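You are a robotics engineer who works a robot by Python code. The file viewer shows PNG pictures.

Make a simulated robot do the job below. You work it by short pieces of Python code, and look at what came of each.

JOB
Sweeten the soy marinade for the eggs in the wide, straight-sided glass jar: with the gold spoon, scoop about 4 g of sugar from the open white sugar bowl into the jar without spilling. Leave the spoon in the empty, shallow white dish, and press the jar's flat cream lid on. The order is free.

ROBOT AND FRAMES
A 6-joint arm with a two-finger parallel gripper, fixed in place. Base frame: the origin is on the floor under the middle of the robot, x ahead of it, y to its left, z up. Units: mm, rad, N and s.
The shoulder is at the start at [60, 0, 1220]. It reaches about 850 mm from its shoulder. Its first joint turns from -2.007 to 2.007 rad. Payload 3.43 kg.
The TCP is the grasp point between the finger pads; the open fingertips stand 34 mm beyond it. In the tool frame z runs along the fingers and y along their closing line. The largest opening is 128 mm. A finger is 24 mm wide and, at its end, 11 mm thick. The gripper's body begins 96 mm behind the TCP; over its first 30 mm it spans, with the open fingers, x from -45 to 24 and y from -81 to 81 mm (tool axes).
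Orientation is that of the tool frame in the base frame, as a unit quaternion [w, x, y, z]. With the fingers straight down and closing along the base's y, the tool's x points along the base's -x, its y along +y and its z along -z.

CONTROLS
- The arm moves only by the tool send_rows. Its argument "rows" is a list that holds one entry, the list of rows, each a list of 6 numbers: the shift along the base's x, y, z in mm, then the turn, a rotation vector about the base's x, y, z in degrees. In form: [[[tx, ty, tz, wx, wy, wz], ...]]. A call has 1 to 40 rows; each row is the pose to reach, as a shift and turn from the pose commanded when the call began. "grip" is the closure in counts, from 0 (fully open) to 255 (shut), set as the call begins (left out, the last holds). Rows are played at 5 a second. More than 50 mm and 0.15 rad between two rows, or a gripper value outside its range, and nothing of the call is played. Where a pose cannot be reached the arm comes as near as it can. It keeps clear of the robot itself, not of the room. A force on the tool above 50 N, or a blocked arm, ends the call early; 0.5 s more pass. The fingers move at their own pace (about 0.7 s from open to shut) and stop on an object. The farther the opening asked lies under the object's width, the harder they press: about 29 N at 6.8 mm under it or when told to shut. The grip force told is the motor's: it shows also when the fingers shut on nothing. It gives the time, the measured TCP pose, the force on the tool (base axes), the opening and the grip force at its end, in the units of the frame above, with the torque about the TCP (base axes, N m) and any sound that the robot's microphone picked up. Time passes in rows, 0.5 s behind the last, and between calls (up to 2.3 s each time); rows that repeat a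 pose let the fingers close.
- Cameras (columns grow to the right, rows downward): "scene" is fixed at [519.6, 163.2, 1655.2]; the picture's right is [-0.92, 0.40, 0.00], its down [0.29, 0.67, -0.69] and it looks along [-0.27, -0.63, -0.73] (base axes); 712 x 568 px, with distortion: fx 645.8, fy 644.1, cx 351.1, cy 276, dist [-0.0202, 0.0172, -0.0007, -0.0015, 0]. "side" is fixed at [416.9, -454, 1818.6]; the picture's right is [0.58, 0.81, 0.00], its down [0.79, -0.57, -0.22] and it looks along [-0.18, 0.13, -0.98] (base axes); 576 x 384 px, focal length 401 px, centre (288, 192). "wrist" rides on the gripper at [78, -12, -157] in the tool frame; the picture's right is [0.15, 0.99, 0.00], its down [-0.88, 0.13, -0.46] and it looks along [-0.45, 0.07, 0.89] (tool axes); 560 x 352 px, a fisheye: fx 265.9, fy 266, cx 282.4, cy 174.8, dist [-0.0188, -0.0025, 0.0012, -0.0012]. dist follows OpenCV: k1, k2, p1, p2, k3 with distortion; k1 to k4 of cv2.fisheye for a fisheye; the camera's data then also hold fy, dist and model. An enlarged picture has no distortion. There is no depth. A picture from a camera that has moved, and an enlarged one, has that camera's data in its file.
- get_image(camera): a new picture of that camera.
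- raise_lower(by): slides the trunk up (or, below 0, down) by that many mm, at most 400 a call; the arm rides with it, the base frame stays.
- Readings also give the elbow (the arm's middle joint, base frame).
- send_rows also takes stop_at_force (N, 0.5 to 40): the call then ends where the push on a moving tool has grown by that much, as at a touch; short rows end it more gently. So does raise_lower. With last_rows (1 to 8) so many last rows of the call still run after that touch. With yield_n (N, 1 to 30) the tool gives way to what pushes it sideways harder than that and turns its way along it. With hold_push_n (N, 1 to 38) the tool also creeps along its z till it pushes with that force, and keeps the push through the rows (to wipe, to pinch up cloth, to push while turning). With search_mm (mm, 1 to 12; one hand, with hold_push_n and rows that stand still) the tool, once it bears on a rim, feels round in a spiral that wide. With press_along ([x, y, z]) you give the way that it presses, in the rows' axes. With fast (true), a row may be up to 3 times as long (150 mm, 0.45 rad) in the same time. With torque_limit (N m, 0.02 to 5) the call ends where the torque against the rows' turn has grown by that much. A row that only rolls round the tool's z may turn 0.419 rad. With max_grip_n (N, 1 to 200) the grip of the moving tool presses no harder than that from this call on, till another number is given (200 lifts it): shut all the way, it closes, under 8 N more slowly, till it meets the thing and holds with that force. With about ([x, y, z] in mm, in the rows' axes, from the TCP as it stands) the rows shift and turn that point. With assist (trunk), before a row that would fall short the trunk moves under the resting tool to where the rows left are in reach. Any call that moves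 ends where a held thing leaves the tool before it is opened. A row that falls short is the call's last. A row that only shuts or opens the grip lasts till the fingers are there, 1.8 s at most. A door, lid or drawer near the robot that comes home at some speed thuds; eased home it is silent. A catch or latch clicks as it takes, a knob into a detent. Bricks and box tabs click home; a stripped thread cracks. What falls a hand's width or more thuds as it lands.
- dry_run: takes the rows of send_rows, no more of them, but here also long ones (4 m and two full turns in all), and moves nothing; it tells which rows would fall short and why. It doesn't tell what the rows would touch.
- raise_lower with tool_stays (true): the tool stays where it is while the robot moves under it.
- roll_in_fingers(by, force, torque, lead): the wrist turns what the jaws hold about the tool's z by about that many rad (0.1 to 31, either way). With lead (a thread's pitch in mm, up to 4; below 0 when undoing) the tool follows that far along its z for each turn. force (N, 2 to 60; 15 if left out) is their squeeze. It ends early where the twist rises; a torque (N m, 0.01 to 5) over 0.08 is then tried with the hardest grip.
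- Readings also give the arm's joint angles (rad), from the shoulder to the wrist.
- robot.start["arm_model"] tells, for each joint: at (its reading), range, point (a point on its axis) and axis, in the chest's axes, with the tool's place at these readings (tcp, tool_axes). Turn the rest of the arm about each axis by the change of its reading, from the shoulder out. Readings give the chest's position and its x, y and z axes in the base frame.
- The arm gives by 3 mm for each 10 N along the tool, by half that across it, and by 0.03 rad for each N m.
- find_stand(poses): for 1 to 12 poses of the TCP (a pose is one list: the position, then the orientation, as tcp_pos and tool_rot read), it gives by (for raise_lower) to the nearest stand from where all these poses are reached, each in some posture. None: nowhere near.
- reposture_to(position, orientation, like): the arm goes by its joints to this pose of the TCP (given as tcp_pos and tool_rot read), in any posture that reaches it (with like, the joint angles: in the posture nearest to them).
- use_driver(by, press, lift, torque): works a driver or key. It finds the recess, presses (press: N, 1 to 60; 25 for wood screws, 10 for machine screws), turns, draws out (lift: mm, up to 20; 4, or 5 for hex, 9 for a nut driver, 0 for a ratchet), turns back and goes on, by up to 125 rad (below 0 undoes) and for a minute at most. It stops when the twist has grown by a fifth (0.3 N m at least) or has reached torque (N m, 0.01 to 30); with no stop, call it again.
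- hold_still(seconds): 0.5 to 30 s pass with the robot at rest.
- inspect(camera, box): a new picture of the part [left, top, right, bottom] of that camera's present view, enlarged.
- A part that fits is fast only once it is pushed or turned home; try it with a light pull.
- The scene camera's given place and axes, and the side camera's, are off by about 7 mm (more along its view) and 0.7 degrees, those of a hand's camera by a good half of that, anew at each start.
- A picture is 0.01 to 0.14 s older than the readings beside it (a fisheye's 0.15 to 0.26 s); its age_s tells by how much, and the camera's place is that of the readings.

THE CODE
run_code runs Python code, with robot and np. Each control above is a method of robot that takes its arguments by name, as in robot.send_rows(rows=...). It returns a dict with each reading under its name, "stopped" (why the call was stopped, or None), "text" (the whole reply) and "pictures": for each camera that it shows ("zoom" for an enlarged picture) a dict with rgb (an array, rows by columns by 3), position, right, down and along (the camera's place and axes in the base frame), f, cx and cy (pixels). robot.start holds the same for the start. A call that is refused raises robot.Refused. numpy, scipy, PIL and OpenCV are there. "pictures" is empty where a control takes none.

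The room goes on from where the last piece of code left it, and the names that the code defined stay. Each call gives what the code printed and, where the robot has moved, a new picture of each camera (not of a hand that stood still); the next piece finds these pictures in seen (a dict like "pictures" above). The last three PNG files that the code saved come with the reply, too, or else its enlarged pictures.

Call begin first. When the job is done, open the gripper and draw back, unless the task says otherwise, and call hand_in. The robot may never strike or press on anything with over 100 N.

Request:
begin()

```text
The code runs in /workdir/runs/start0.
time: 0.0
tcp_pos: [9.8, -441.7, 1197.0]
tool_rot: [0.0, 0.001, 1.0, 0.001]
force: [0.3, 0.3, 0.3]
torque: [-0.02, -0.01, 0.0]
finger_gap: 128.1
grasp_force: 0.0
joint angles: [1.681, 0.379, 0.0, 1.422, 0.0, 1.34, -1.681]
elbow: [44.1, -137.9, 1480.9]
trunk travel left (down, up): [-900.0, 90.0]
chest position: [-0.1, -0.6, 1219.7]
chest axes: [[1.0, 0.0, 0.0], [0.0, 1.0, 0.0], [0.0, 0.0, 1.0]]
at 0 s; pictures: scene, wrist, side
```

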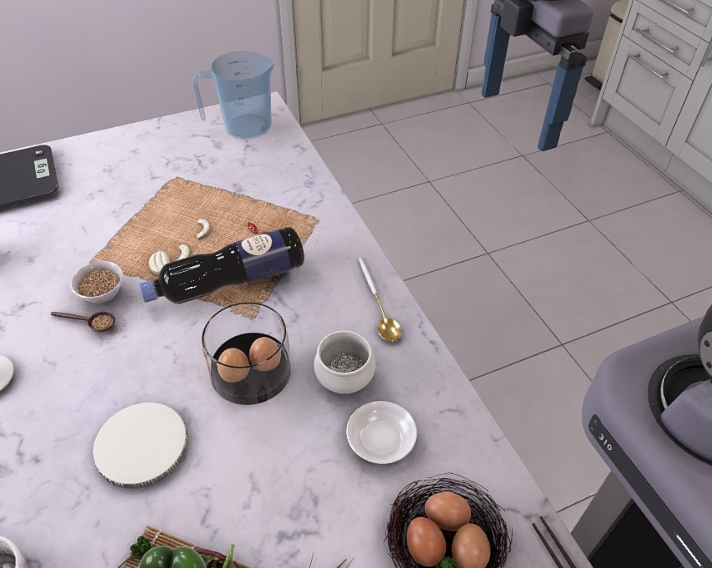

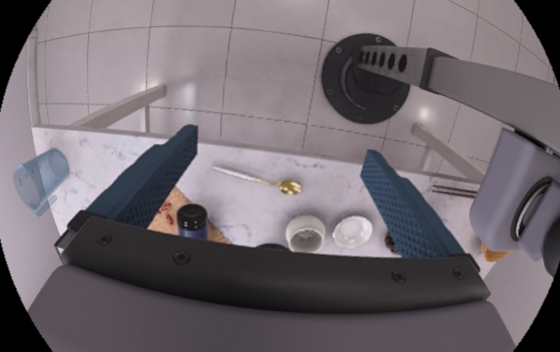

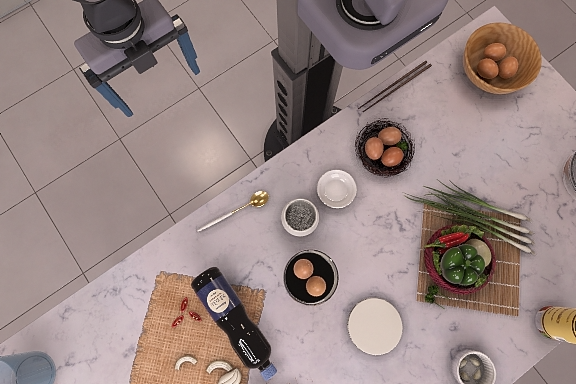

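```python
import numpy as np, cv2
from PIL import Image
print(robot.start.keys())
for k,v in robot.start['pictures'].items():
    print(k,{a:b for a,b in v.items() if a!='rgb'})
print(robot.start['arm_model'])
r=robot.inspect(camera='scene',box=[180,240,440,470]); Image.fromarray(r['pictures']['zoom']['rgb']).save('a.png'); print({a:b for a,b in r['pictures']['zoom'].items() if a!='rgb'})
r=robot.inspect(camera='side',box=[180,150,420,370]); Image.fromarray(r['pictures']['zoom']['rgb']).save('b.png')
r=robot.inspect(camera='scene',box=[70,380,210,500]); Image.fromarray(r['pictures']['zoom']['rgb']).save('c.png')
```

```text
dict_keys(['stopped', 'text', 'time', 'tcp_pos', 'tool_rot', 'force', 'torque', 'finger_gap', 'grasp_force', 'joint angles', 'elbow', 'trunk travel left (down, up)', 'chest position', 'chest axes', 'pictures', 'arm_model'])
scene {'position': array([ 519.6,  163.2, 1655.2]), 'right': array([-0.918 ,  0.3966,  0.    ]), 'down': array([ 0.2886,  0.668 , -0.686 ]), 'along': array([-0.272 , -0.6297, -0.7276]), 'f': 645.8, 'cx': 351.1, 'cy': 276.0, 'fy': 644.1, 'dist': array([-0.0202,  0.0172, -0.0007, -0.0015,  0.    ]), 'model': 'radial', 'age_s': 0.05}
wrist {'position': array([ -66.3, -453.6, 1354. ]), 'right': array([-1.449e-01,  9.894e-01,  2.000e-04]), 'down': array([0.8806, 0.1288, 0.4562]), 'along': array([ 0.4513,  0.0663, -0.8899]), 'f': 265.9, 'cx': 282.4, 'cy': 174.8, 'fy': 266.0, 'dist': array([-0.0188, -0.0025,  0.0012, -0.0012]), 'model': 'fisheye', 'age_s': 0.204}
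side {'position': array([ 416.9, -454. , 1818.6]), 'right': array([0.5803, 0.8144, 0.    ]), 'down': array([ 0.7941, -0.5658, -0.2219]), 'along': array([-0.1807,  0.1288, -0.9751]), 'f': 401.4, 'cx': 288.0, 'cy': 192.0, 'age_s': 0.045}
{'at': [1.68093, 0.37821, 0.0, 1.42227, 0.0, 1.34111, -1.68093], 'range': [[-1.95477, 1.95477], [-0.31416, 2.70526], [0.0, 0.0], [0.03491, 2.56563], [-2.86234, 2.86234], [-2.00713, 2.00713], [-3.00197, 3.00197]], 'point': [[60.0, 0.0, -100.0], [60.0, 0.0, 0.0], [56.4, -32.7, 82.8], [44.4, -141.3, 263.1], [33.1, -243.1, 275.1], [11.1, -442.5, 228.2], [11.1, -442.5, 158.2]], 'axis': [[0.0, 0.0, -1.0], [0.9939, -0.1099, 0.0], [0.0, 0.0, 0.0], [0.9939, -0.1099, 0.0], [-0.107, -0.9679, -0.2276], [0.9939, -0.1099, 0.0], [0.0, 0.0, -1.0]], 'slides': [False, False, False, False, False, False, False], 'tcp': [11.0, -442.5, -22.8], 'tool_axes': [[-1.0, 0.0, 0.0], [0.0, 1.0, 0.0], [0.0, 0.0, -1.0]]}
{'position': array([ 519.6,  163.2, 1655.2]), 'right': array([-0.918 ,  0.3966,  0.    ]), 'down': array([ 0.2886,  0.668 , -0.686 ]), 'along': array([-0.272 , -0.6297, -0.7276]), 'f': 1594.5, 'cx': 457.3, 'cy': 89.1, 'age_s': 0.05}
at 0 s; pictures: a.png, b.png, c.png
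```

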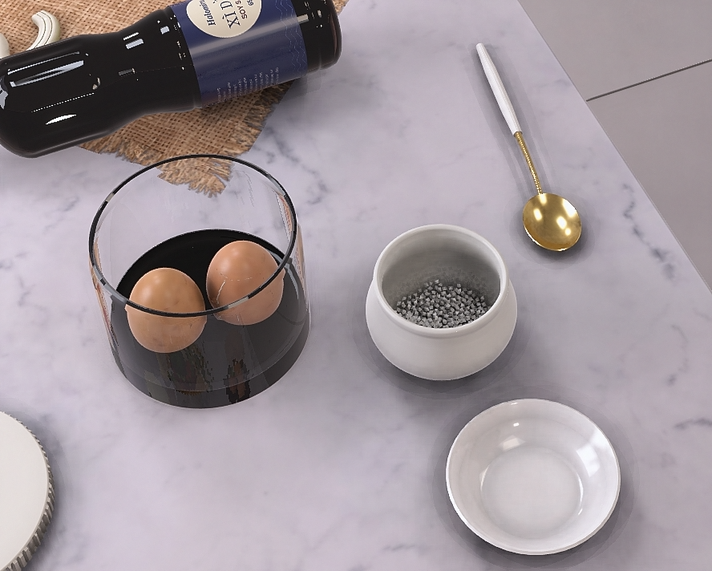

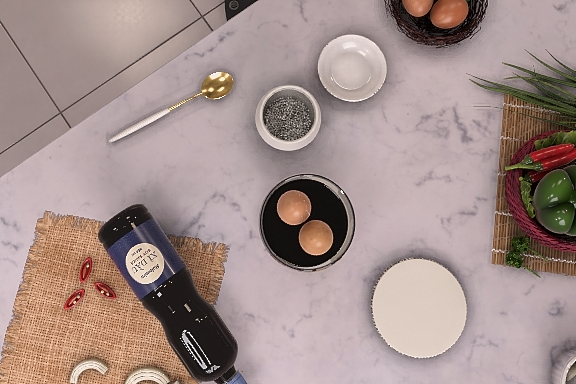

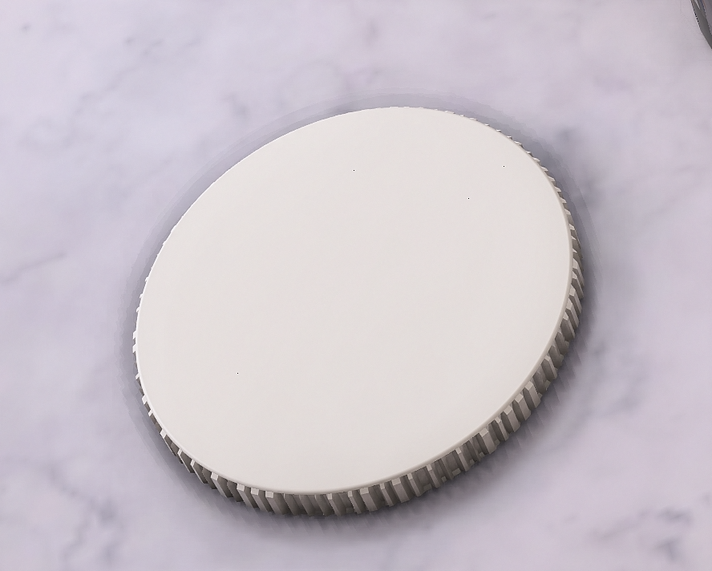

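```python
from scipy.spatial.transform import Rotation as Rot
from scipy.optimize import least_squares
np.set_printoptions(precision=2,suppress=True,linewidth=150)
def ray(c,u,v):
    fx=c['f'];fy=c.get('fy',fx)
    K=np.array([[fx,0,c['cx']],[0,fy,c['cy']],[0,0,1.]])
    p=np.array([[[u,v]]],float)
    m=c.get('model')
    if m=='fisheye':
        x,y=cv2.fisheye.undistortPoints(p,K,np.array(c['dist'],float))[0,0]
    elif m=='radial':
        x,y=cv2.undistortPoints(p,K,np.array(c['dist'],float))[0,0]
    else: x,y=(u-c['cx'])/fx,(v-c['cy'])/fy
    d=x*np.array(c['right'])+y*np.array(c['down'])+np.array(c['along'])
    return np.array(c['position'],float),d/np.linalg.norm(d)
def proj(c,P):
    P=np.atleast_2d(np.array(P,float))-c['position']
    Q=np.stack([P@c['right'],P@c['down'],P@c['along']],1)
    fx=c['f'];fy=c.get('fy',fx)
    K=np.array([[fx,0,c['cx']],[0,fy,c['cy']],[0,0,1.]])
    m=c.get('model')
    if m=='fisheye':
        return cv2.fisheye.projectPoints(Q[None],np.zeros(3),np.zeros(3),K,np.array(c['dist'],float))[0][0]
    d=np.array(c['dist'],float) if m=='radial' else np.zeros(5)
    return cv2.projectPoints(Q,np.zeros(3),np.zeros(3),K,d)[0][:,0]
def atz(c,u,v,z):
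    o,d=ray(c,u,v);return o+d*(z-o[2])/d[2]
def tri(obs):
    A=np.zeros((3,3));b=np.zeros(3);rs=[ray(*o) for o in obs]
    for o,d in rs:
        M=np.eye(3)-np.outer(d,d);A+=M;b+=M@o
    P=np.linalg.solve(A,b)
    return P,[round(float(np.linalg.norm(np.cross(P-o,d))),1) for o,d in rs]
def zoom(cam,box,name=None):
    c=robot.inspect(camera=cam,box=box)['pictures']['zoom']
    if name: Image.fromarray(c['rgb']).save(name)
    return c
S0=robot.start['pictures']
z1=zoom('scene',[180,240,440,470]); z2=zoom('side',[180,150,420,370])
for n,a,b in [('spoon end',(479,44),(109,140)),('spoon neck',(518,133),(168,111)),('spoon bowl',(552,222),(218,85)),('sugar rim',(440,279),(288,116)),('dish rim',(533,476),(352,68)),('jar rim',(194,235),(308,222))]:
    print(n,*tri([(z1,*a),(z2,*b)]))
print('lid',*tri([(S0['scene'],140,443),(S0['side'],376,326)]))
a=zoom('scene',[335,245,425,355],'a.png');b=zoom('side',[190,180,280,240],'b.png');c=zoom('scene',[305,320,385,400],'c.png')
```

```text
spoon end [ 190.44 -558.8   860.22] [0.6, 0.6]
spoon neck [ 202.87 -470.12  862.3 ] [0.8, 0.8]
spoon bowl [ 213.7  -393.17  861.99] [0.2, 0.2]
sugar rim [ 311.2  -345.28  913.06] [0.4, 0.4]
dish rim [ 304.4  -229.11  873.52] [0.5, 0.5]
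jar rim [ 435.32 -405.94  945.78] [0.1, 0.1]
lid [ 609.33 -346.57  866.74] [0.4, 0.4]
at 0 s; pictures: a.png, b.png, c.png
```

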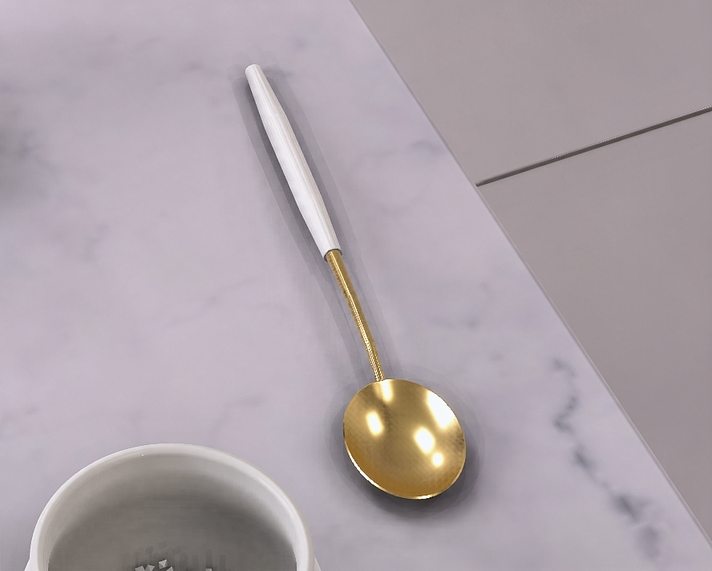

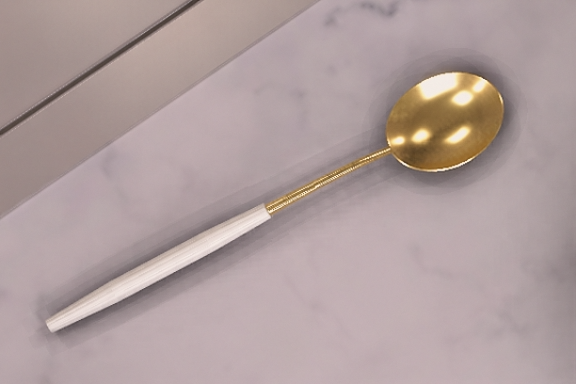

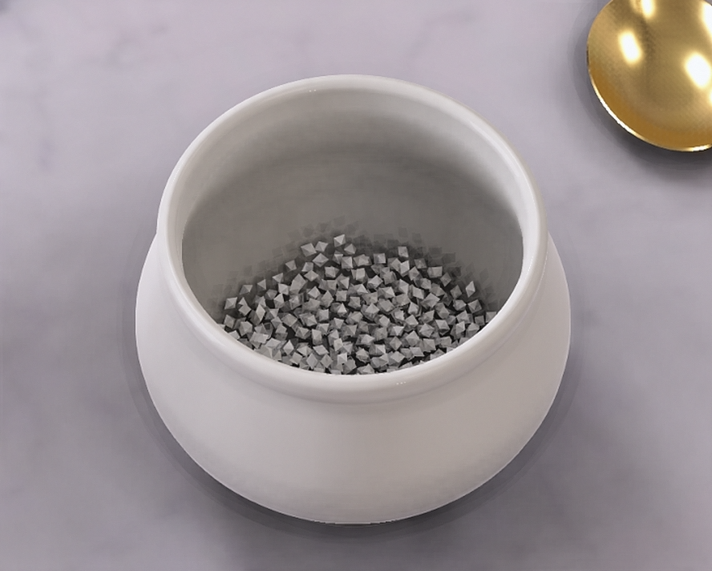

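```python
def q2R(q): return Rot.from_quat([q[1],q[2],q[3],q[0]]).as_matrix()
def R2q(R):
    q=Rot.from_matrix(R).as_quat(); return [float(q[3]),float(q[0]),float(q[1]),float(q[2])]
ST={'r':robot.start}
def upd(r):
    ST['r']=r; return r
def cur(): return np.array(ST['r']['tcp_pos'],float),q2R(ST['r']['tool_rot'])
def rep(r=None):
    r=r or ST['r']
    print('t',r['time'],'tcp',r['tcp_pos'],'q',r['tool_rot'],'F',r['force'],'T',r['torque'],'gap',r['finger_gap'],r['grasp_force'],'j',r['joint angles'],'stop',r['stopped'])
def Rz(d): return Rot.from_euler('z',d,degrees=True).as_matrix()
def Rx(d): return Rot.from_euler('x',d,degrees=True).as_matrix()
def Ry(d): return Rot.from_euler('y',d,degrees=True).as_matrix()
RD=np.diag([-1.,1,-1])
def rowof(p,R,p0,R0):
    return [float(x) for x in (np.array(p)-p0)]+[float(x) for x in Rot.from_matrix(R@R0.T).as_rotvec(degrees=True)]
def mkrows(p,R,step=30,ang=6,smooth=True):
    p0,R0=cur(); p=np.array(p,float)
    if R is None: R=R0
    rv=Rot.from_matrix(R@R0.T).as_rotvec(degrees=True)
    n=int(max(1,np.ceil(np.linalg.norm(p-p0)/step),np.ceil(np.linalg.norm(rv)/ang)))
    return [[float(x) for x in (p-p0)*(i+1)/n]+[float(x) for x in rv*(i+1)/n] for i in range(n)]
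def move(p,R=None,step=30,ang=6,quiet=False,**kw):
    rows=mkrows(p,R,step,ang)
    assert len(rows)<=40,len(rows)
    r=upd(robot.send_rows(rows=[rows],**kw))
    if not quiet: rep()
    return r
def dry(p,R=None):
    print(robot.dry_run(rows=[mkrows(p,R)])['text'])
dry([280,-400,1100],RD)
r=move([280,-400,1100],RD)
print(r['text']); print(r['pictures'].keys())
```

```text
every row is in reach
t 2.5 tcp [282.6, -400.1, 1099.3] q [-0.001, 0.0, 1.0, 0.001] F [-0.3, 0.2, -1.0] T [-0.02, 0.0, 0.0] gap 128.1 0.1 j [1.063, 0.504, 0.0, 1.557, -0.003, 1.082, -1.061] stop None
time: 2.5
tcp_pos: [282.6, -400.1, 1099.3]
tool_rot: [-0.001, 0.0, 1.0, 0.001]
force: [-0.3, 0.2, -1.0]
torque: [-0.02, 0.0, 0.0]
finger_gap: 128.1
grasp_force: 0.1
joint angles: [1.063, 0.504, 0.0, 1.557, -0.003, 1.082, -1.061]
elbow: [142.2, -153.2, 1463.9]
joints allow a turn about the tool's z of: [4.014, -1.92]
trunk travel left (down, up): [-900.0, 90.0]
chest position: [-0.2, -0.6, 1219.7]
chest axes: [[1.0, 0.0, 0.0], [0.0, 1.0, 0.0], [0.0, 0.0, 1.0]]
dict_keys([])
at 2 s; pictures: scene, wrist, side
```

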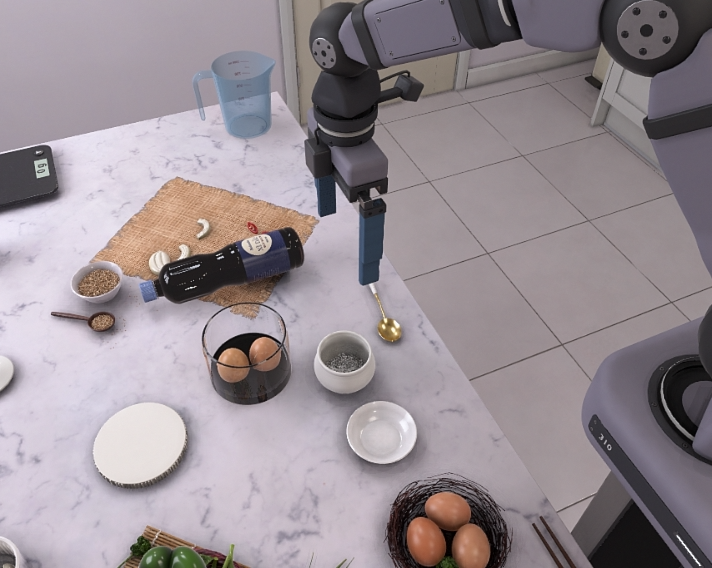

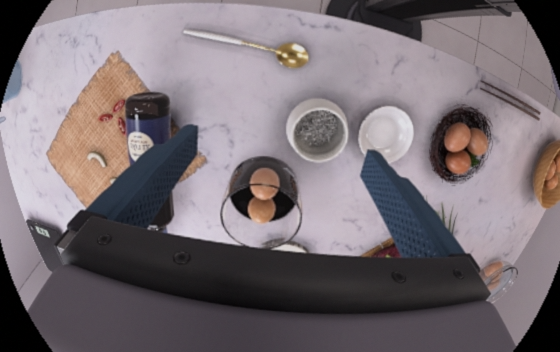

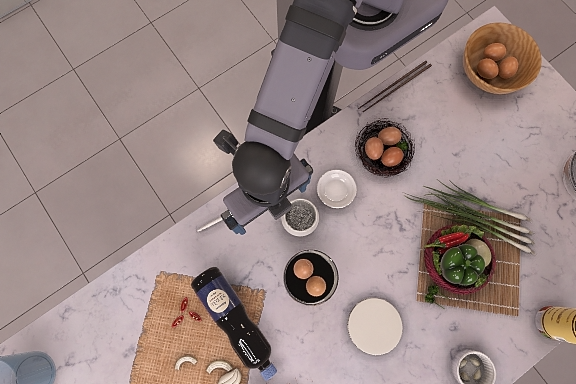

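```python
V=[]
def snap(cam='wrist',box=None,name=None):
    r=robot.get_image(camera=cam) if box is None else robot.inspect(camera=cam,box=box)
    c=dict(r['pictures'][cam if box is None else 'zoom']); c['cam']=cam
    if 'tcp_pos' in r: upd(r)
    c['p'],c['R']=cur()
    if name: Image.fromarray(c['rgb']).save(name)
    return c
r=robot.get_image(camera='wrist'); print(r.keys())
def still(s=0.5): return upd(robot.hold_still(seconds=s))
for p,R in [([300,-400,1080],RD),([330,-330,1020],RD),([250,-470,1000],RD),([300,-420,1040],Rz(70)@RD),([450,-330,1040],Rz(35)@RD),([560,-330,1020],RD),([430,-350,1040],Rz(-70)@RD),([330,-330,1040],Rz(-100)@Ry(15)@RD),([330,-345,1030],Ry(20)@RD)]:
    move(p,R,quiet=True); still(0.6); rep()
    V.append(snap()); V.append(snap(box=[130,0,430,200]))
print({k:v for k,v in V[-1].items() if k!='rgb'},V[-1]['rgb'].shape)
Image.fromarray(np.vstack([np.hstack([V[2*(3*j+i)]['rgb'] for i in range(3)]) for j in range(3)])).save('a.png')
Image.fromarray(V[-1]['rgb']).save('b.png')
```

```text
dict_keys(['stopped', 'text', 'taken', 'pictures'])
t 3.8 tcp [299.7, -399.6, 1080.9] q [0.0, 0.0, 1.0, 0.0] F [-0.4, -0.8, -0.7] T [0.02, 0.0, -0.01] gap 128.1 0.0 j [1.031, 0.555, 0.0, 1.539, 0.0, 1.045, -1.031] stop None
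t 5.5 tcp [330.3, -331.1, 1022.2] q [0.0, 0.0, 1.0, 0.0] F [0.1, 0.1, -0.1] T [0.04, 0.0, 0.0] gap 128.1 0.0 j [0.887, 0.543, 0.0, 1.787, 0.0, 0.812, -0.887] stop None
t 7.8 tcp [247.3, -469.2, 999.2] q [0.0, -0.001, 1.0, 0.0] F [1.4, 0.1, -1.1] T [0.0, 0.02, 0.02] gap 128.1 0.1 j [1.19, 0.81, 0.0, 1.388, 0.0, 0.944, -1.19] stop None
t 11.1 tcp [302.3, -421.6, 1039.5] q [-0.001, -0.571, 0.821, 0.0] F [0.2, 0.2, 0.8] T [0.0, -0.01, -0.01] gap 128.1 0.0 j [1.049, 0.679, 0.0, 1.478, 0.0, 0.983, -2.264] stop None
t 13.4 tcp [449.6, -327.3, 1039.4] q [0.001, -0.303, 0.953, -0.001] F [-0.6, 0.4, -0.5] T [-0.02, -0.01, -0.06] gap 128.1 0.0 j [0.7, 0.756, 0.0, 1.342, 0.003, 1.04, -1.319] stop None
t 15.6 tcp [560.8, -331.4, 1019.2] q [0.001, -0.001, 1.0, -0.001] F [0.0, 0.0, -0.5] T [-0.02, 0.01, 0.04] gap 128.1 0.0 j [0.585, 1.272, 0.0, 0.429, 0.0, 1.44, -0.586] stop None
t 18.9 tcp [429.1, -349.5, 1039.7] q [0.001, 0.574, 0.819, -0.002] F [0.5, 1.1, -0.6] T [0.02, 0.02, 0.03] gap 128.1 0.0 j [0.757, 0.752, 0.0, 1.344, -0.003, 1.044, 0.464] stop None
t 21.3 tcp [330.1, -330.3, 1042.5] q [-0.086, 0.759, 0.637, 0.101] F [0.4, -0.2, 0.0] T [0.0, -0.02, 0.01] gap 128.1 0.0 j [0.993, 0.651, 0.0, 1.555, 0.199, 1.141, 0.651] stop None
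t 25.7 tcp [330.0, -345.0, 1028.1] q [-0.172, 0.0, 0.985, 0.002] F [0.2, 0.0, -0.5] T [0.01, -0.01, -0.01] gap 128.1 0.0 j [0.773, 0.752, 0.0, 1.44, -0.255, 1.213, -0.653] stop None
{'position': array([ 310.8, -357.5, 1202. ]), 'right': array([-0.14,  0.99,  0.05]), 'down': array([0.98, 0.13, 0.13]), 'along': array([ 0.12,  0.07, -0.99]), 'f': 355.2, 'cx': 286.0, 'cy': 424.6, 'age_s': 0.202, 'cam': 'wrist', 'p': array([ 330. , -345. , 1028.1]), 'R': array([[-0.94,  0.  , -0.34],
       [-0.  ,  1.  ,  0.  ],
       [ 0.34,  0.  , -0.94]])} (560, 560, 3)
at 26 s; pictures: scene, wrist, side, a.png, b.png
```

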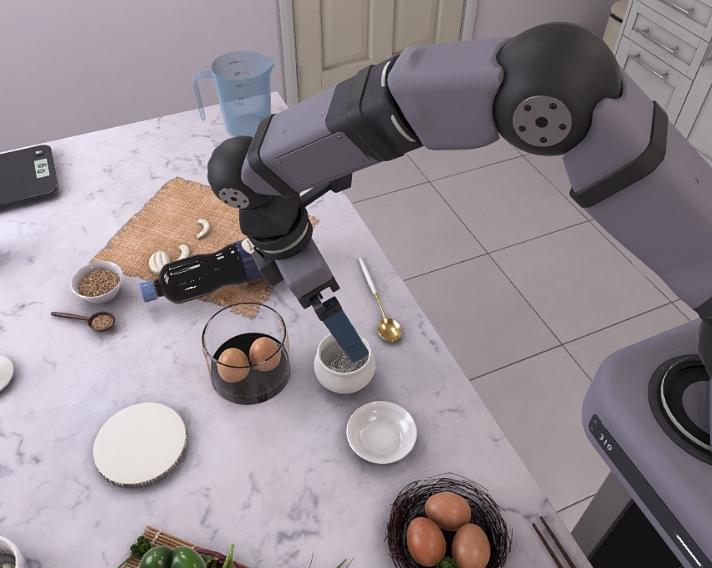

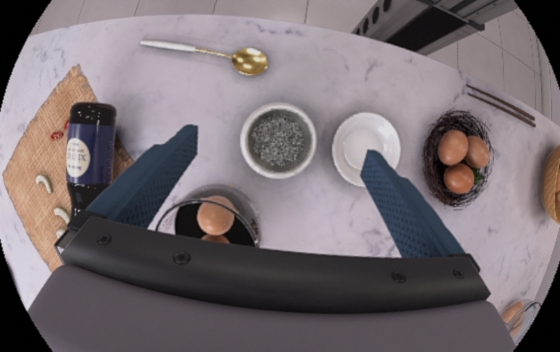

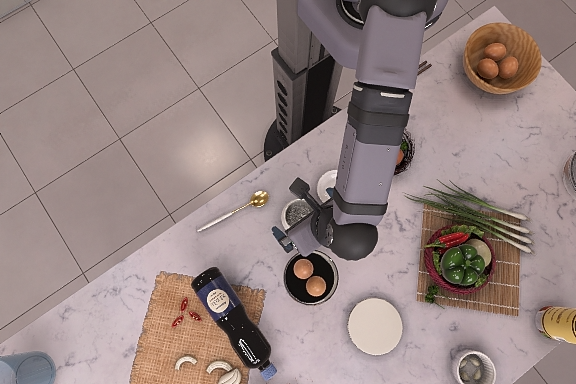

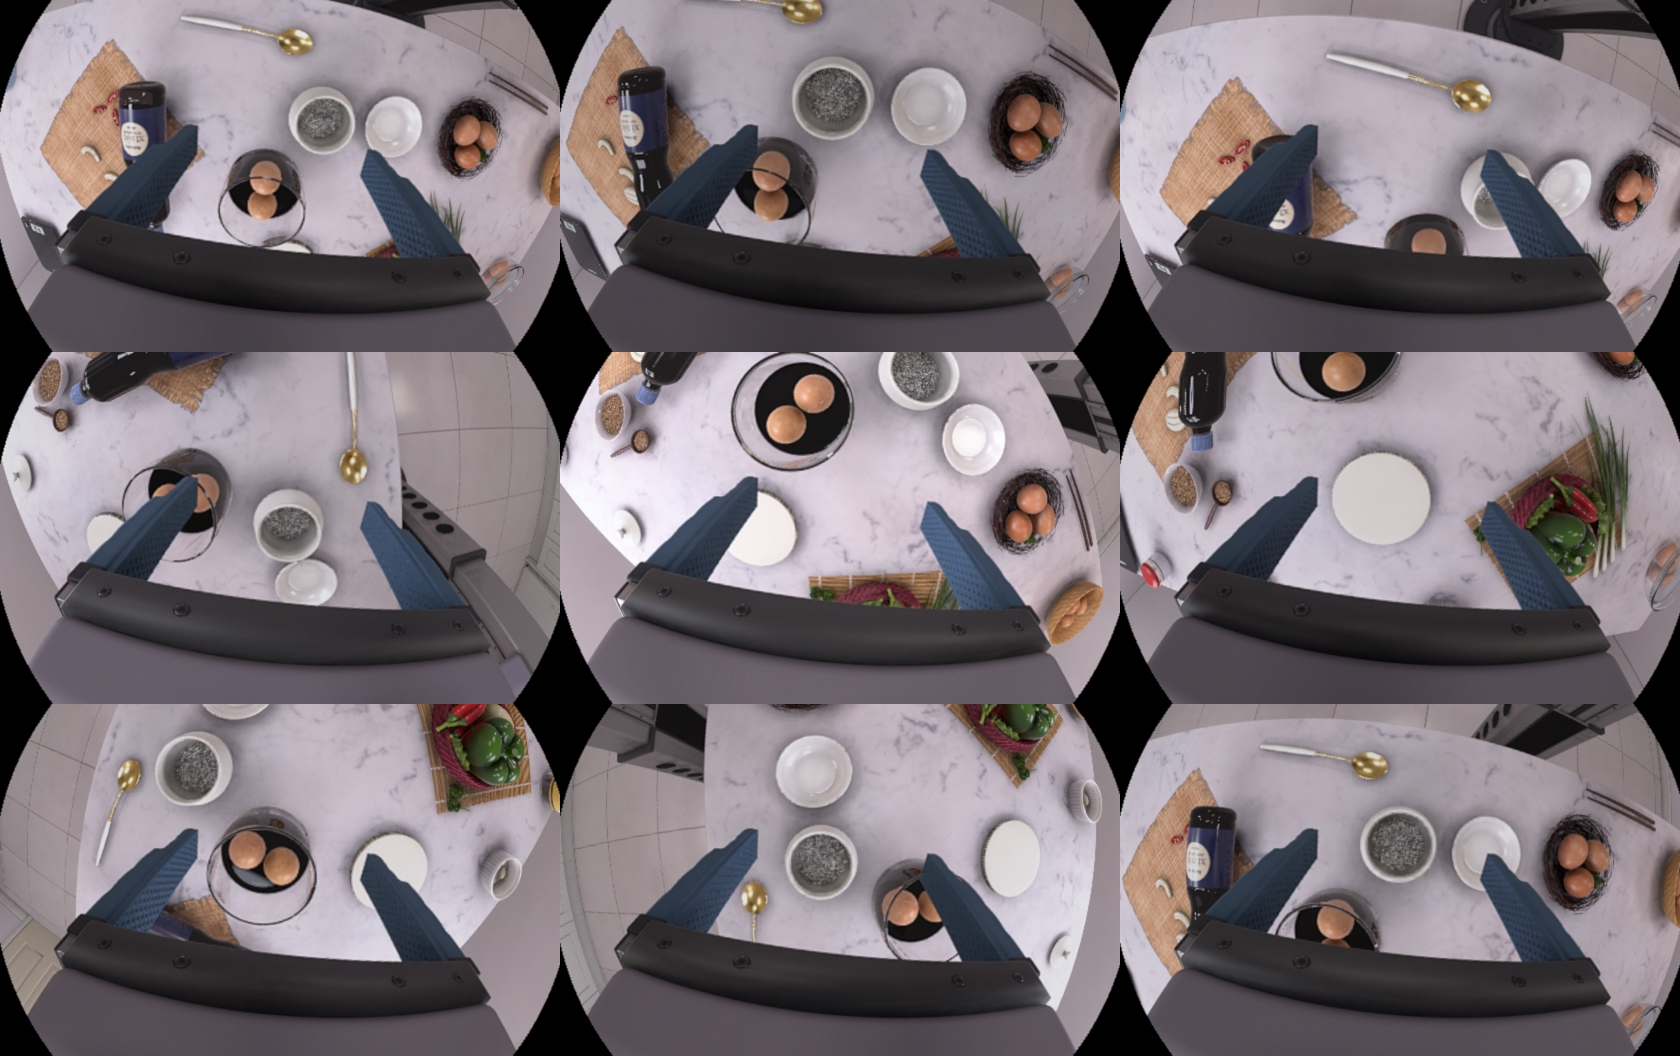

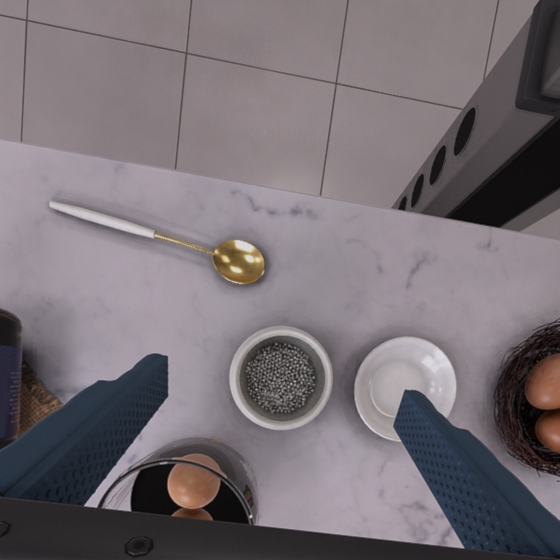

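```python
X0,Y0,RES=100,-750,1.0
NX,NY=650,750
def ortho(c,z=852):
    xs,ys=np.meshgrid(X0+np.arange(NX)*RES,Y0+np.arange(NY)*RES,indexing='ij')
    P=np.stack([xs.ravel(),ys.ravel(),np.full(xs.size,z)],1)
    uv=proj2(c,P).reshape(NX,NY,2).astype(np.float32)
    im=cv2.remap(c['rgb'],uv[...,0],uv[...,1],cv2.INTER_CUBIC)
    h,w=c['rgb'].shape[:2]
    ok=(uv[...,0]>2)&(uv[...,0]<w-3)&(uv[...,1]>2)&(uv[...,1]<h-3)
    return im,ok
def proj2(c,P):
    P=np.atleast_2d(np.array(P,float))-c['position']
    X,Y,Z=P@c['right'],P@c['down'],P@c['along']
    fx=c['f'];fy=c.get('fy',fx);m=c.get('model')
    if m=='fisheye':
        r=np.hypot(X,Y)+1e-9;th=np.arctan2(r,Z);k=c['dist']
        td=th*(1+k[0]*th**2+k[1]*th**4+k[2]*th**6+k[3]*th**8);x,y=X/r*td,Y/r*td
    else:
        Z=np.maximum(Z,1e-3);x,y=X/Z,Y/Z
        if m=='radial':
            k1,k2,p1,p2,k3=c['dist'];r2=x*x+y*y;g=1+k1*r2+k2*r2**2+k3*r2**3
            x,y=x*g+2*p1*x*y+p2*(r2+2*x*x),y*g+p1*(r2+2*y*y)+2*p2*x*y
    return np.stack([fx*x+c['cx'],fy*y+c['cy']],1)
z1['cam']='scene';z2['cam']='side'
s1=dict(S0['scene'],cam='scene');s2=dict(S0['side'],cam='side')
cams=[s1,s2,z1,z2]+V
O=[ortho(c) for c in cams]
Image.fromarray(np.vstack([np.hstack([O[i][0] for i in (0,1)]),np.hstack([O[i][0] for i in (4,5)])])).save('a.png')
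```

```text
at 26 s; pictures: a.png
```

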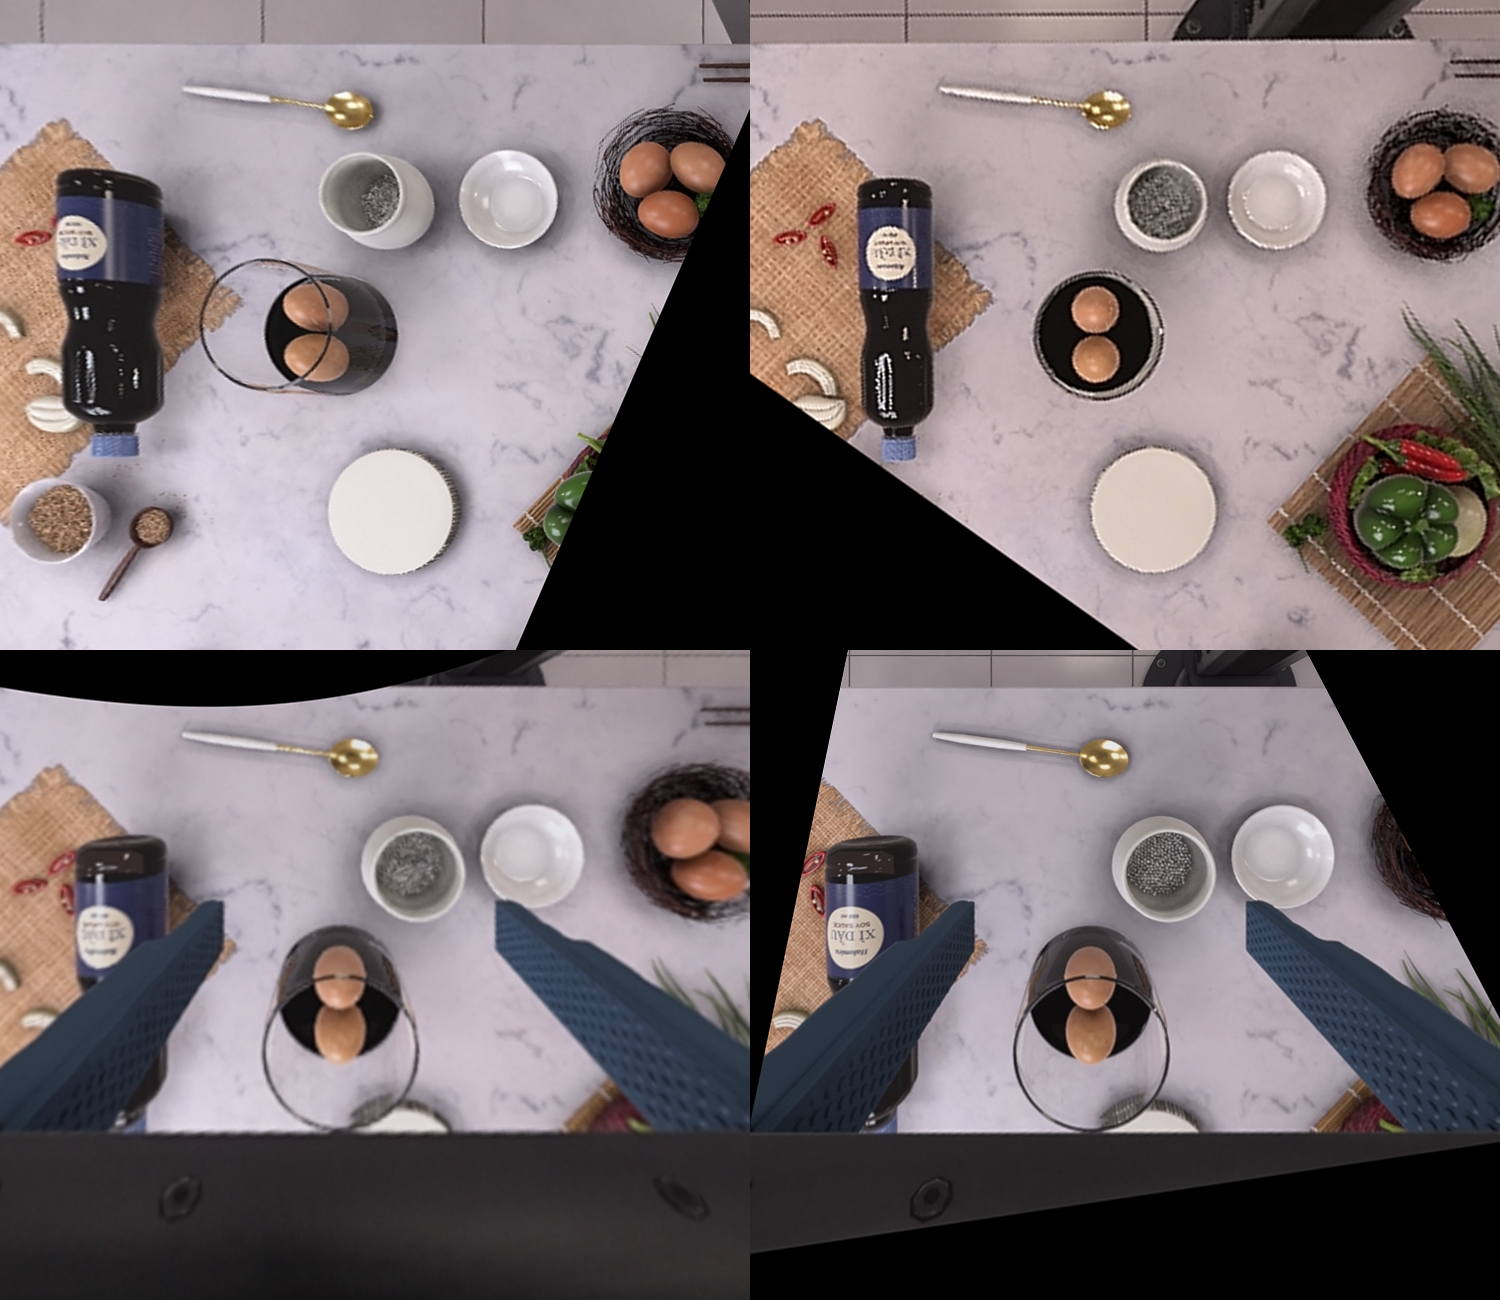

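```python
def hp(im):
    g=cv2.cvtColor(im,cv2.COLOR_RGB2GRAY).astype(np.float32)
    return (cv2.GaussianBlur(g,(0,0),1.2)-cv2.GaussianBlur(g,(0,0),6))/(cv2.GaussianBlur(g,(0,0),10)+5)
H=[hp(o[0]) for o in O]
ref=H[0]
mask=np.full((NX,NY),255,np.uint8)
mask[:62]=0
for (x,y,r) in [(375,200,78),(508,200,68),(300,325,118),(395,512,85),(670,185,105),(350,110,42),(60,520,70),(140,545,65)]: cv2.circle(mask,(x,y),r,0,-1)
cv2.rectangle(mask,(165,68),(340,122),0,-1);cv2.rectangle(mask,(0,100),(255,480),0,-1);cv2.rectangle(mask,(495,400),(750,650),0,-1)
mask[cv2.erode(O[0][1].astype(np.uint8),np.ones((41,41)))==0]=0
pts=cv2.goodFeaturesToTrack(ref,120,0.01,16,mask=mask,blockSize=11)[:,0].astype(int)
obs=[];W=14;S=12
for j,(u,v) in enumerate(pts):
    if min(u,v)<W+S or u>NY-W-S-1 or v>NX-W-S-1: continue
    t=ref[v-W:v+W+1,u-W:u+W+1]
    for i,c in enumerate(cams):
        if not O[i][1][v-W-5:v+W+6,u-W-5:u+W+6].all(): continue
        m=cv2.matchTemplate(H[i][v-W-S:v+W+S+1,u-W-S:u+W+S+1],t,cv2.TM_CCOEFF_NORMED)
        b,a=np.unravel_index(m.argmax(),m.shape)
        if m.max()<0.8 or min(a,b)==0 or max(a,b)==2*S: continue
        da=0.5*(m[b,a-1]-m[b,a+1])/(m[b,a-1]-2*m[b,a]+m[b,a+1]);db=0.5*(m[b-1,a]-m[b+1,a])/(m[b-1,a]-2*m[b,a]+m[b+1,a])
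        P=[X0+v+b+db-S,Y0+u+a+da-S,852]
        obs.append((i,j,*proj2(c,P)[0]))
obs=np.array(obs);print(len(pts),len(obs),np.bincount(obs[:,0].astype(int)))
def corr(c,par):
    c=dict(c);k={'scene':0,'side':6,'wrist':12}[c['cam']];d=par[k:k+6]
    B=np.stack([c['right'],c['down'],c['along']],1);U,_,Vt=np.linalg.svd(B);B=U@Vt
    c['position']=c['position']+B@d[:3];B=B@Rot.from_rotvec(d[3:]*np.pi/180).as_matrix()
    c['right'],c['down'],c['along']=B.T;return c
def backp(c,uv,z):
    return np.array([atz(c,u,v,z) for u,v in uv])
# normalised rays once
def nr(c,uv):
    cc=dict(c,position=np.zeros(3),right=[1,0,0],down=[0,1,0],along=[0,0,1]);return np.array([ray(cc,u,v)[1] for u,v in uv])
NR=np.zeros((len(obs),3));ii=obs[:,0].astype(int);jj=obs[:,1].astype(int)
for i,c in enumerate(cams):
    if (ii==i).any(): NR[ii==i]=nr(c,obs[ii==i,2:])
def pts3(par):
    P=np.zeros((len(obs),3))
    for i,c in enumerate(cams):
        c=corr(c,par);d=NR[ii==i]@np.stack([c['right'],c['down'],c['along']]);P[ii==i]=c['position']+d*((852+par[18]-c['position'][2])/d[:,2])[:,None]
    return P[:,:2]
def res(par,w):
    P=pts3(par);n=np.bincount(jj,w)+1e-9
    M=np.stack([np.bincount(jj,P[:,0]*w),np.bincount(jj,P[:,1]*w)],1)/n[:,None]
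    pr=par[:18]/np.array([5,5,7,.5,.5,.5]*2+[3,3,4,.3,.3,.3])
    return np.r_[((P-M[jj])*w[:,None]).ravel()/0.5,pr]
w=np.ones(len(obs));par=np.zeros(19)
for it in range(4):
    s=least_squares(res,par,args=(w,),loss='soft_l1');par=s.x
    P=pts3(par);M=np.array([np.median(P[jj==j],0) if (jj==j).any() else [0,0] for j in range(jj.max()+1)]);e=np.linalg.norm(P-M[jj],axis=1);w=(e<1.5)*1.
print(par,w.sum(),np.sqrt((e[w>0]**2).mean()))
print(np.sqrt(np.diag(np.linalg.inv(s.jac.T@s.jac))))
for i in range(len(cams)):
    k=(ii==i)&(w>0)
    if k.any(): print(i,k.sum(),(P-M[jj])[k].mean(0))
PAR=par
```

```text
42 300 [37 27  3 24 11 10  8  9  9  2  8  3 21  9 18 17  9 17 22 20  9  7]
[-3.53 -1.74  2.46 -0.33  0.21 -0.13  0.84 -0.27  1.47 -0.18 -0.02  0.31 -0.56 -0.84 11.47  0.01  0.19  0.11 -5.42] 264.0 0.6167289058562606
[1.33 1.57 0.64 0.1  0.08 0.04 3.39 2.51 0.95 0.14 0.19 0.05 0.28 0.45 0.41 0.06 0.04 0.04 0.45]
0 35 [ 0.03 -0.05]
1 26 [-0.29 -0.01]
2 2 [-0.48  0.3 ]
3 24 [0.25 0.  ]
4 2 [-0.28 -0.36]
5 10 [-0.35 -0.69]
6 8 [-0.26 -0.6 ]
7 9 [0.1  0.15]
8 8 [-0.61  0.14]
9 2 [-0.1   0.51]
10 8 [ 0.73 -0.31]
11 3 [0.27 0.52]
12 15 [0.49 0.76]
14 18 [-0.32 -0.35]
15 17 [0.18 0.3 ]
16 5 [-0.8   0.19]
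17 16 [-0.05  0.04]
18 21 [-0.05  0.  ]
19 19 [ 0.36 -0.37]
20 9 [-0.38 -0.07]
21 7 [0.03 0.31]
at 26 s; pictures: none, as the robot has not moved
```

```python
move([285,-470,1000],RD,grip=255); 
move([285,-470,910],RD); still(0.5)
V.append(snap()); V.append(snap(box=[130,0,430,200]))
f1=snap('scene',[260,220,380,340],'a.png')
rep()
r=move([285,-470,872],RD,step=2,stop_at_force=3); print(r['text'])
still(1); rep()
f2=snap('wrist',[230,100,330,200],'b.png')
```

```text
t 27.1 tcp [283.7, -471.8, 1000.4] q [-0.001, -0.001, 1.0, 0.002] F [0.3, 0.0, -0.7] T [0.01, 0.01, -0.02] gap 0.0 22.5 j [1.126, 0.866, 0.0, 1.274, 0.0, 1.005, -1.127] stop None
t 28.3 tcp [287.7, -469.8, 910.3] q [-0.001, -0.001, 1.0, 0.001] F [-0.5, 0.3, -0.9] T [-0.04, -0.01, -0.02] gap 0.0 22.4 j [1.119, 1.044, 0.0, 1.265, -0.002, 0.836, -1.119] stop None
t 28.8 tcp [287.7, -469.7, 910.4] q [-0.001, -0.001, 1.0, 0.001] F [-0.2, -0.6, 0.8] T [0.0, -0.01, 0.01] gap 0.0 23.1 j [1.119, 1.042, 0.0, 1.267, -0.002, 0.834, -1.119] stop None
t 32.4 tcp [282.6, -470.1, 884.9] q [0.0, -0.001, 1.0, -0.004] F [-0.3, -0.8, -0.3] T [0.03, -0.01, -0.01] gap 0.0 22.9 j [1.126, 1.091, 0.0, 1.271, -0.002, 0.771, -1.126] stop stopped in row 16: the force on the tool changed by as much as was asked; the commanded pose now lies on the row's line, as far along as the tool got
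time: 32.4
tcp_pos: [282.6, -470.1, 884.9]
tool_rot: [0.0, -0.001, 1.0, -0.004]
force: [-0.3, -0.8, -0.3]
torque: [0.03, -0.01, -0.01]
finger_gap: 0.0
grasp_force: 22.9
joint angles: [1.126, 1.091, 0.0, 1.271, -0.002, 0.771, -1.126]
elbow: [178.7, -251.4, 1326.8]
joints allow a turn about the tool's z of: [4.014, -1.745]
trunk travel left (down, up): [-900.0, 90.0]
chest position: [-0.2, -0.5, 1219.7]
chest axes: [[1.0, 0.0, 0.0001], [0.0, 1.0, -0.0001], [-0.0001, 0.0001, 1.0]]
stopped in row 16: the force on the tool changed by as much as was asked; the commanded pose now lies on the row's line, as far along as the tool got
t 33.4 tcp [282.7, -470.2, 885.0] q [0.0, -0.001, 1.0, -0.004] F [0.1, -1.3, -0.2] T [-0.01, -0.04, 0.01] gap 0.0 22.5 j [1.126, 1.091, 0.0, 1.271, -0.002, 0.77, -1.126] stop None
at 33 s; pictures: scene, wrist, side, a.png, b.png
```

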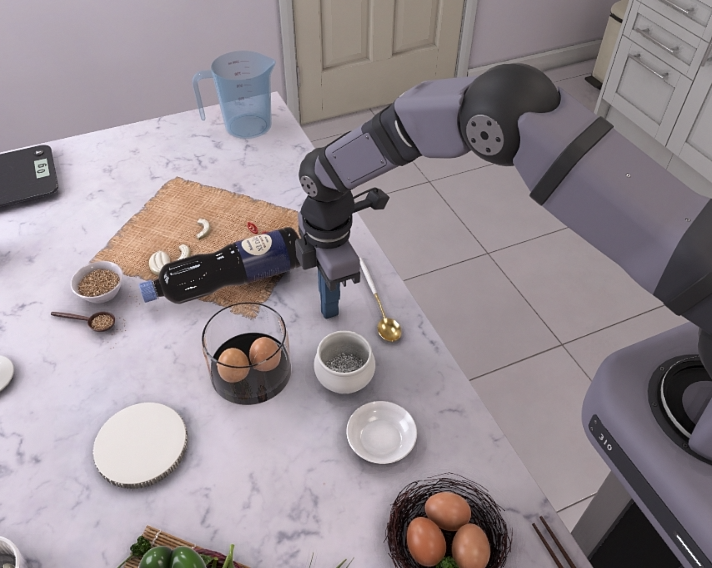

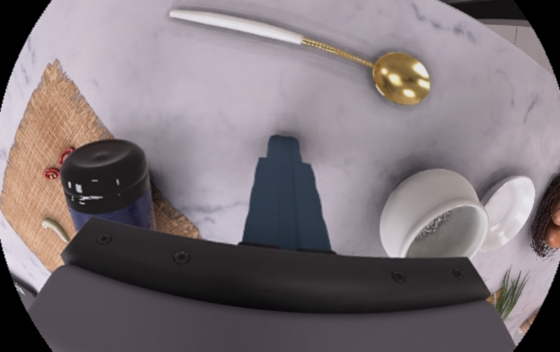

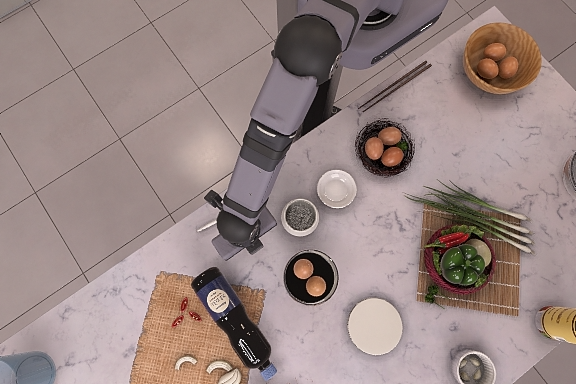

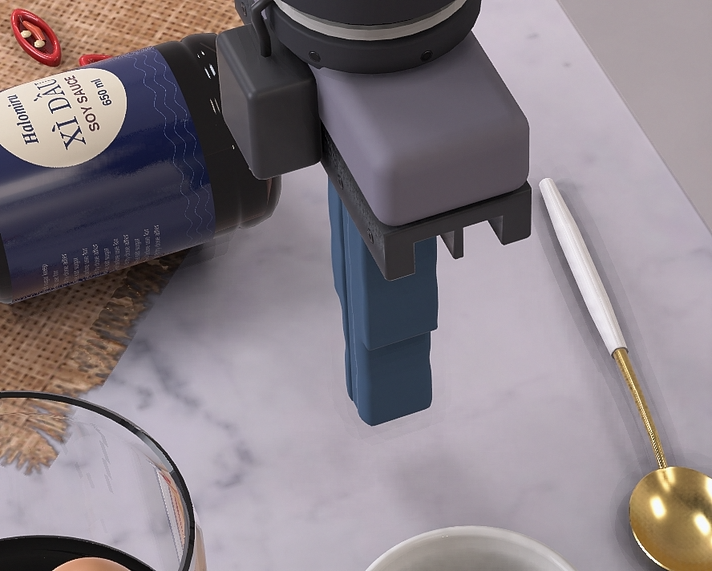

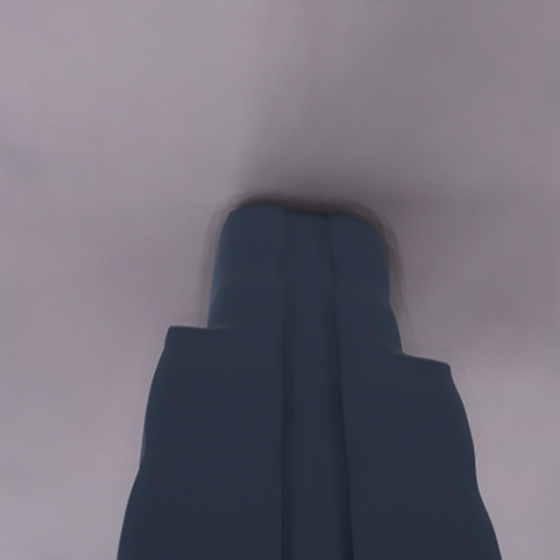

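```python
def rel(d,w=(0,0,0),n=1,hold=0,**kw):
    rows=[[float(x)*(i+1)/n for x in list(d)+list(w)] for i in range(n)]
    rows+= [rows[-1]]*hold
    return upd(robot.send_rows(rows=[rows],**kw))
for k in range(6):
    r=rel([0,0,-0.5],hold=4); print(r['tcp_pos'],r['force'],r['tool_rot'])
    if r['force'][2]>3: break
V.append(snap()); V.append(snap(box=[130,0,430,200]))
r=rel([0,0,30],n=3,hold=3);rep()
Image.fromarray(V[-1]['rgb']).save('a.png')
print(r['text'])
```

```text
[282.9, -470.0, 884.9] [-2.0, -1.5, 3.4] [0.0, -0.001, 1.0, -0.005]
t 35.8 tcp [283.3, -467.1, 912.8] q [0.0, 0.0, 1.0, -0.004] F [0.1, 0.8, -0.3] T [0.0, -0.01, 0.0] gap 0.0 22.7 j [1.126, 1.019, 0.0, 1.304, -0.002, 0.81, -1.124] stop None
time: 35.8
tcp_pos: [283.3, -467.1, 912.8]
tool_rot: [0.0, 0.0, 1.0, -0.004]
force: [0.1, 0.8, -0.3]
mean force: [-0.12, 0.09, -0.2]
torque: [0.0, -0.01, 0.0]
finger_gap: 0.0
grasp_force: 22.7
joint angles: [1.126, 1.019, 0.0, 1.304, -0.002, 0.81, -1.124]
elbow: [176.3, -245.9, 1346.3]
joints allow a turn about the tool's z of: [4.014, -1.745]
trunk travel left (down, up): [-900.0, 90.0]
chest position: [-0.1, -0.6, 1219.7]
chest axes: [[1.0, 0.0, 0.0], [0.0, 1.0, 0.0], [0.0, 0.0, 1.0]]
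at 36 s; pictures: scene, wrist, side, a.png
```

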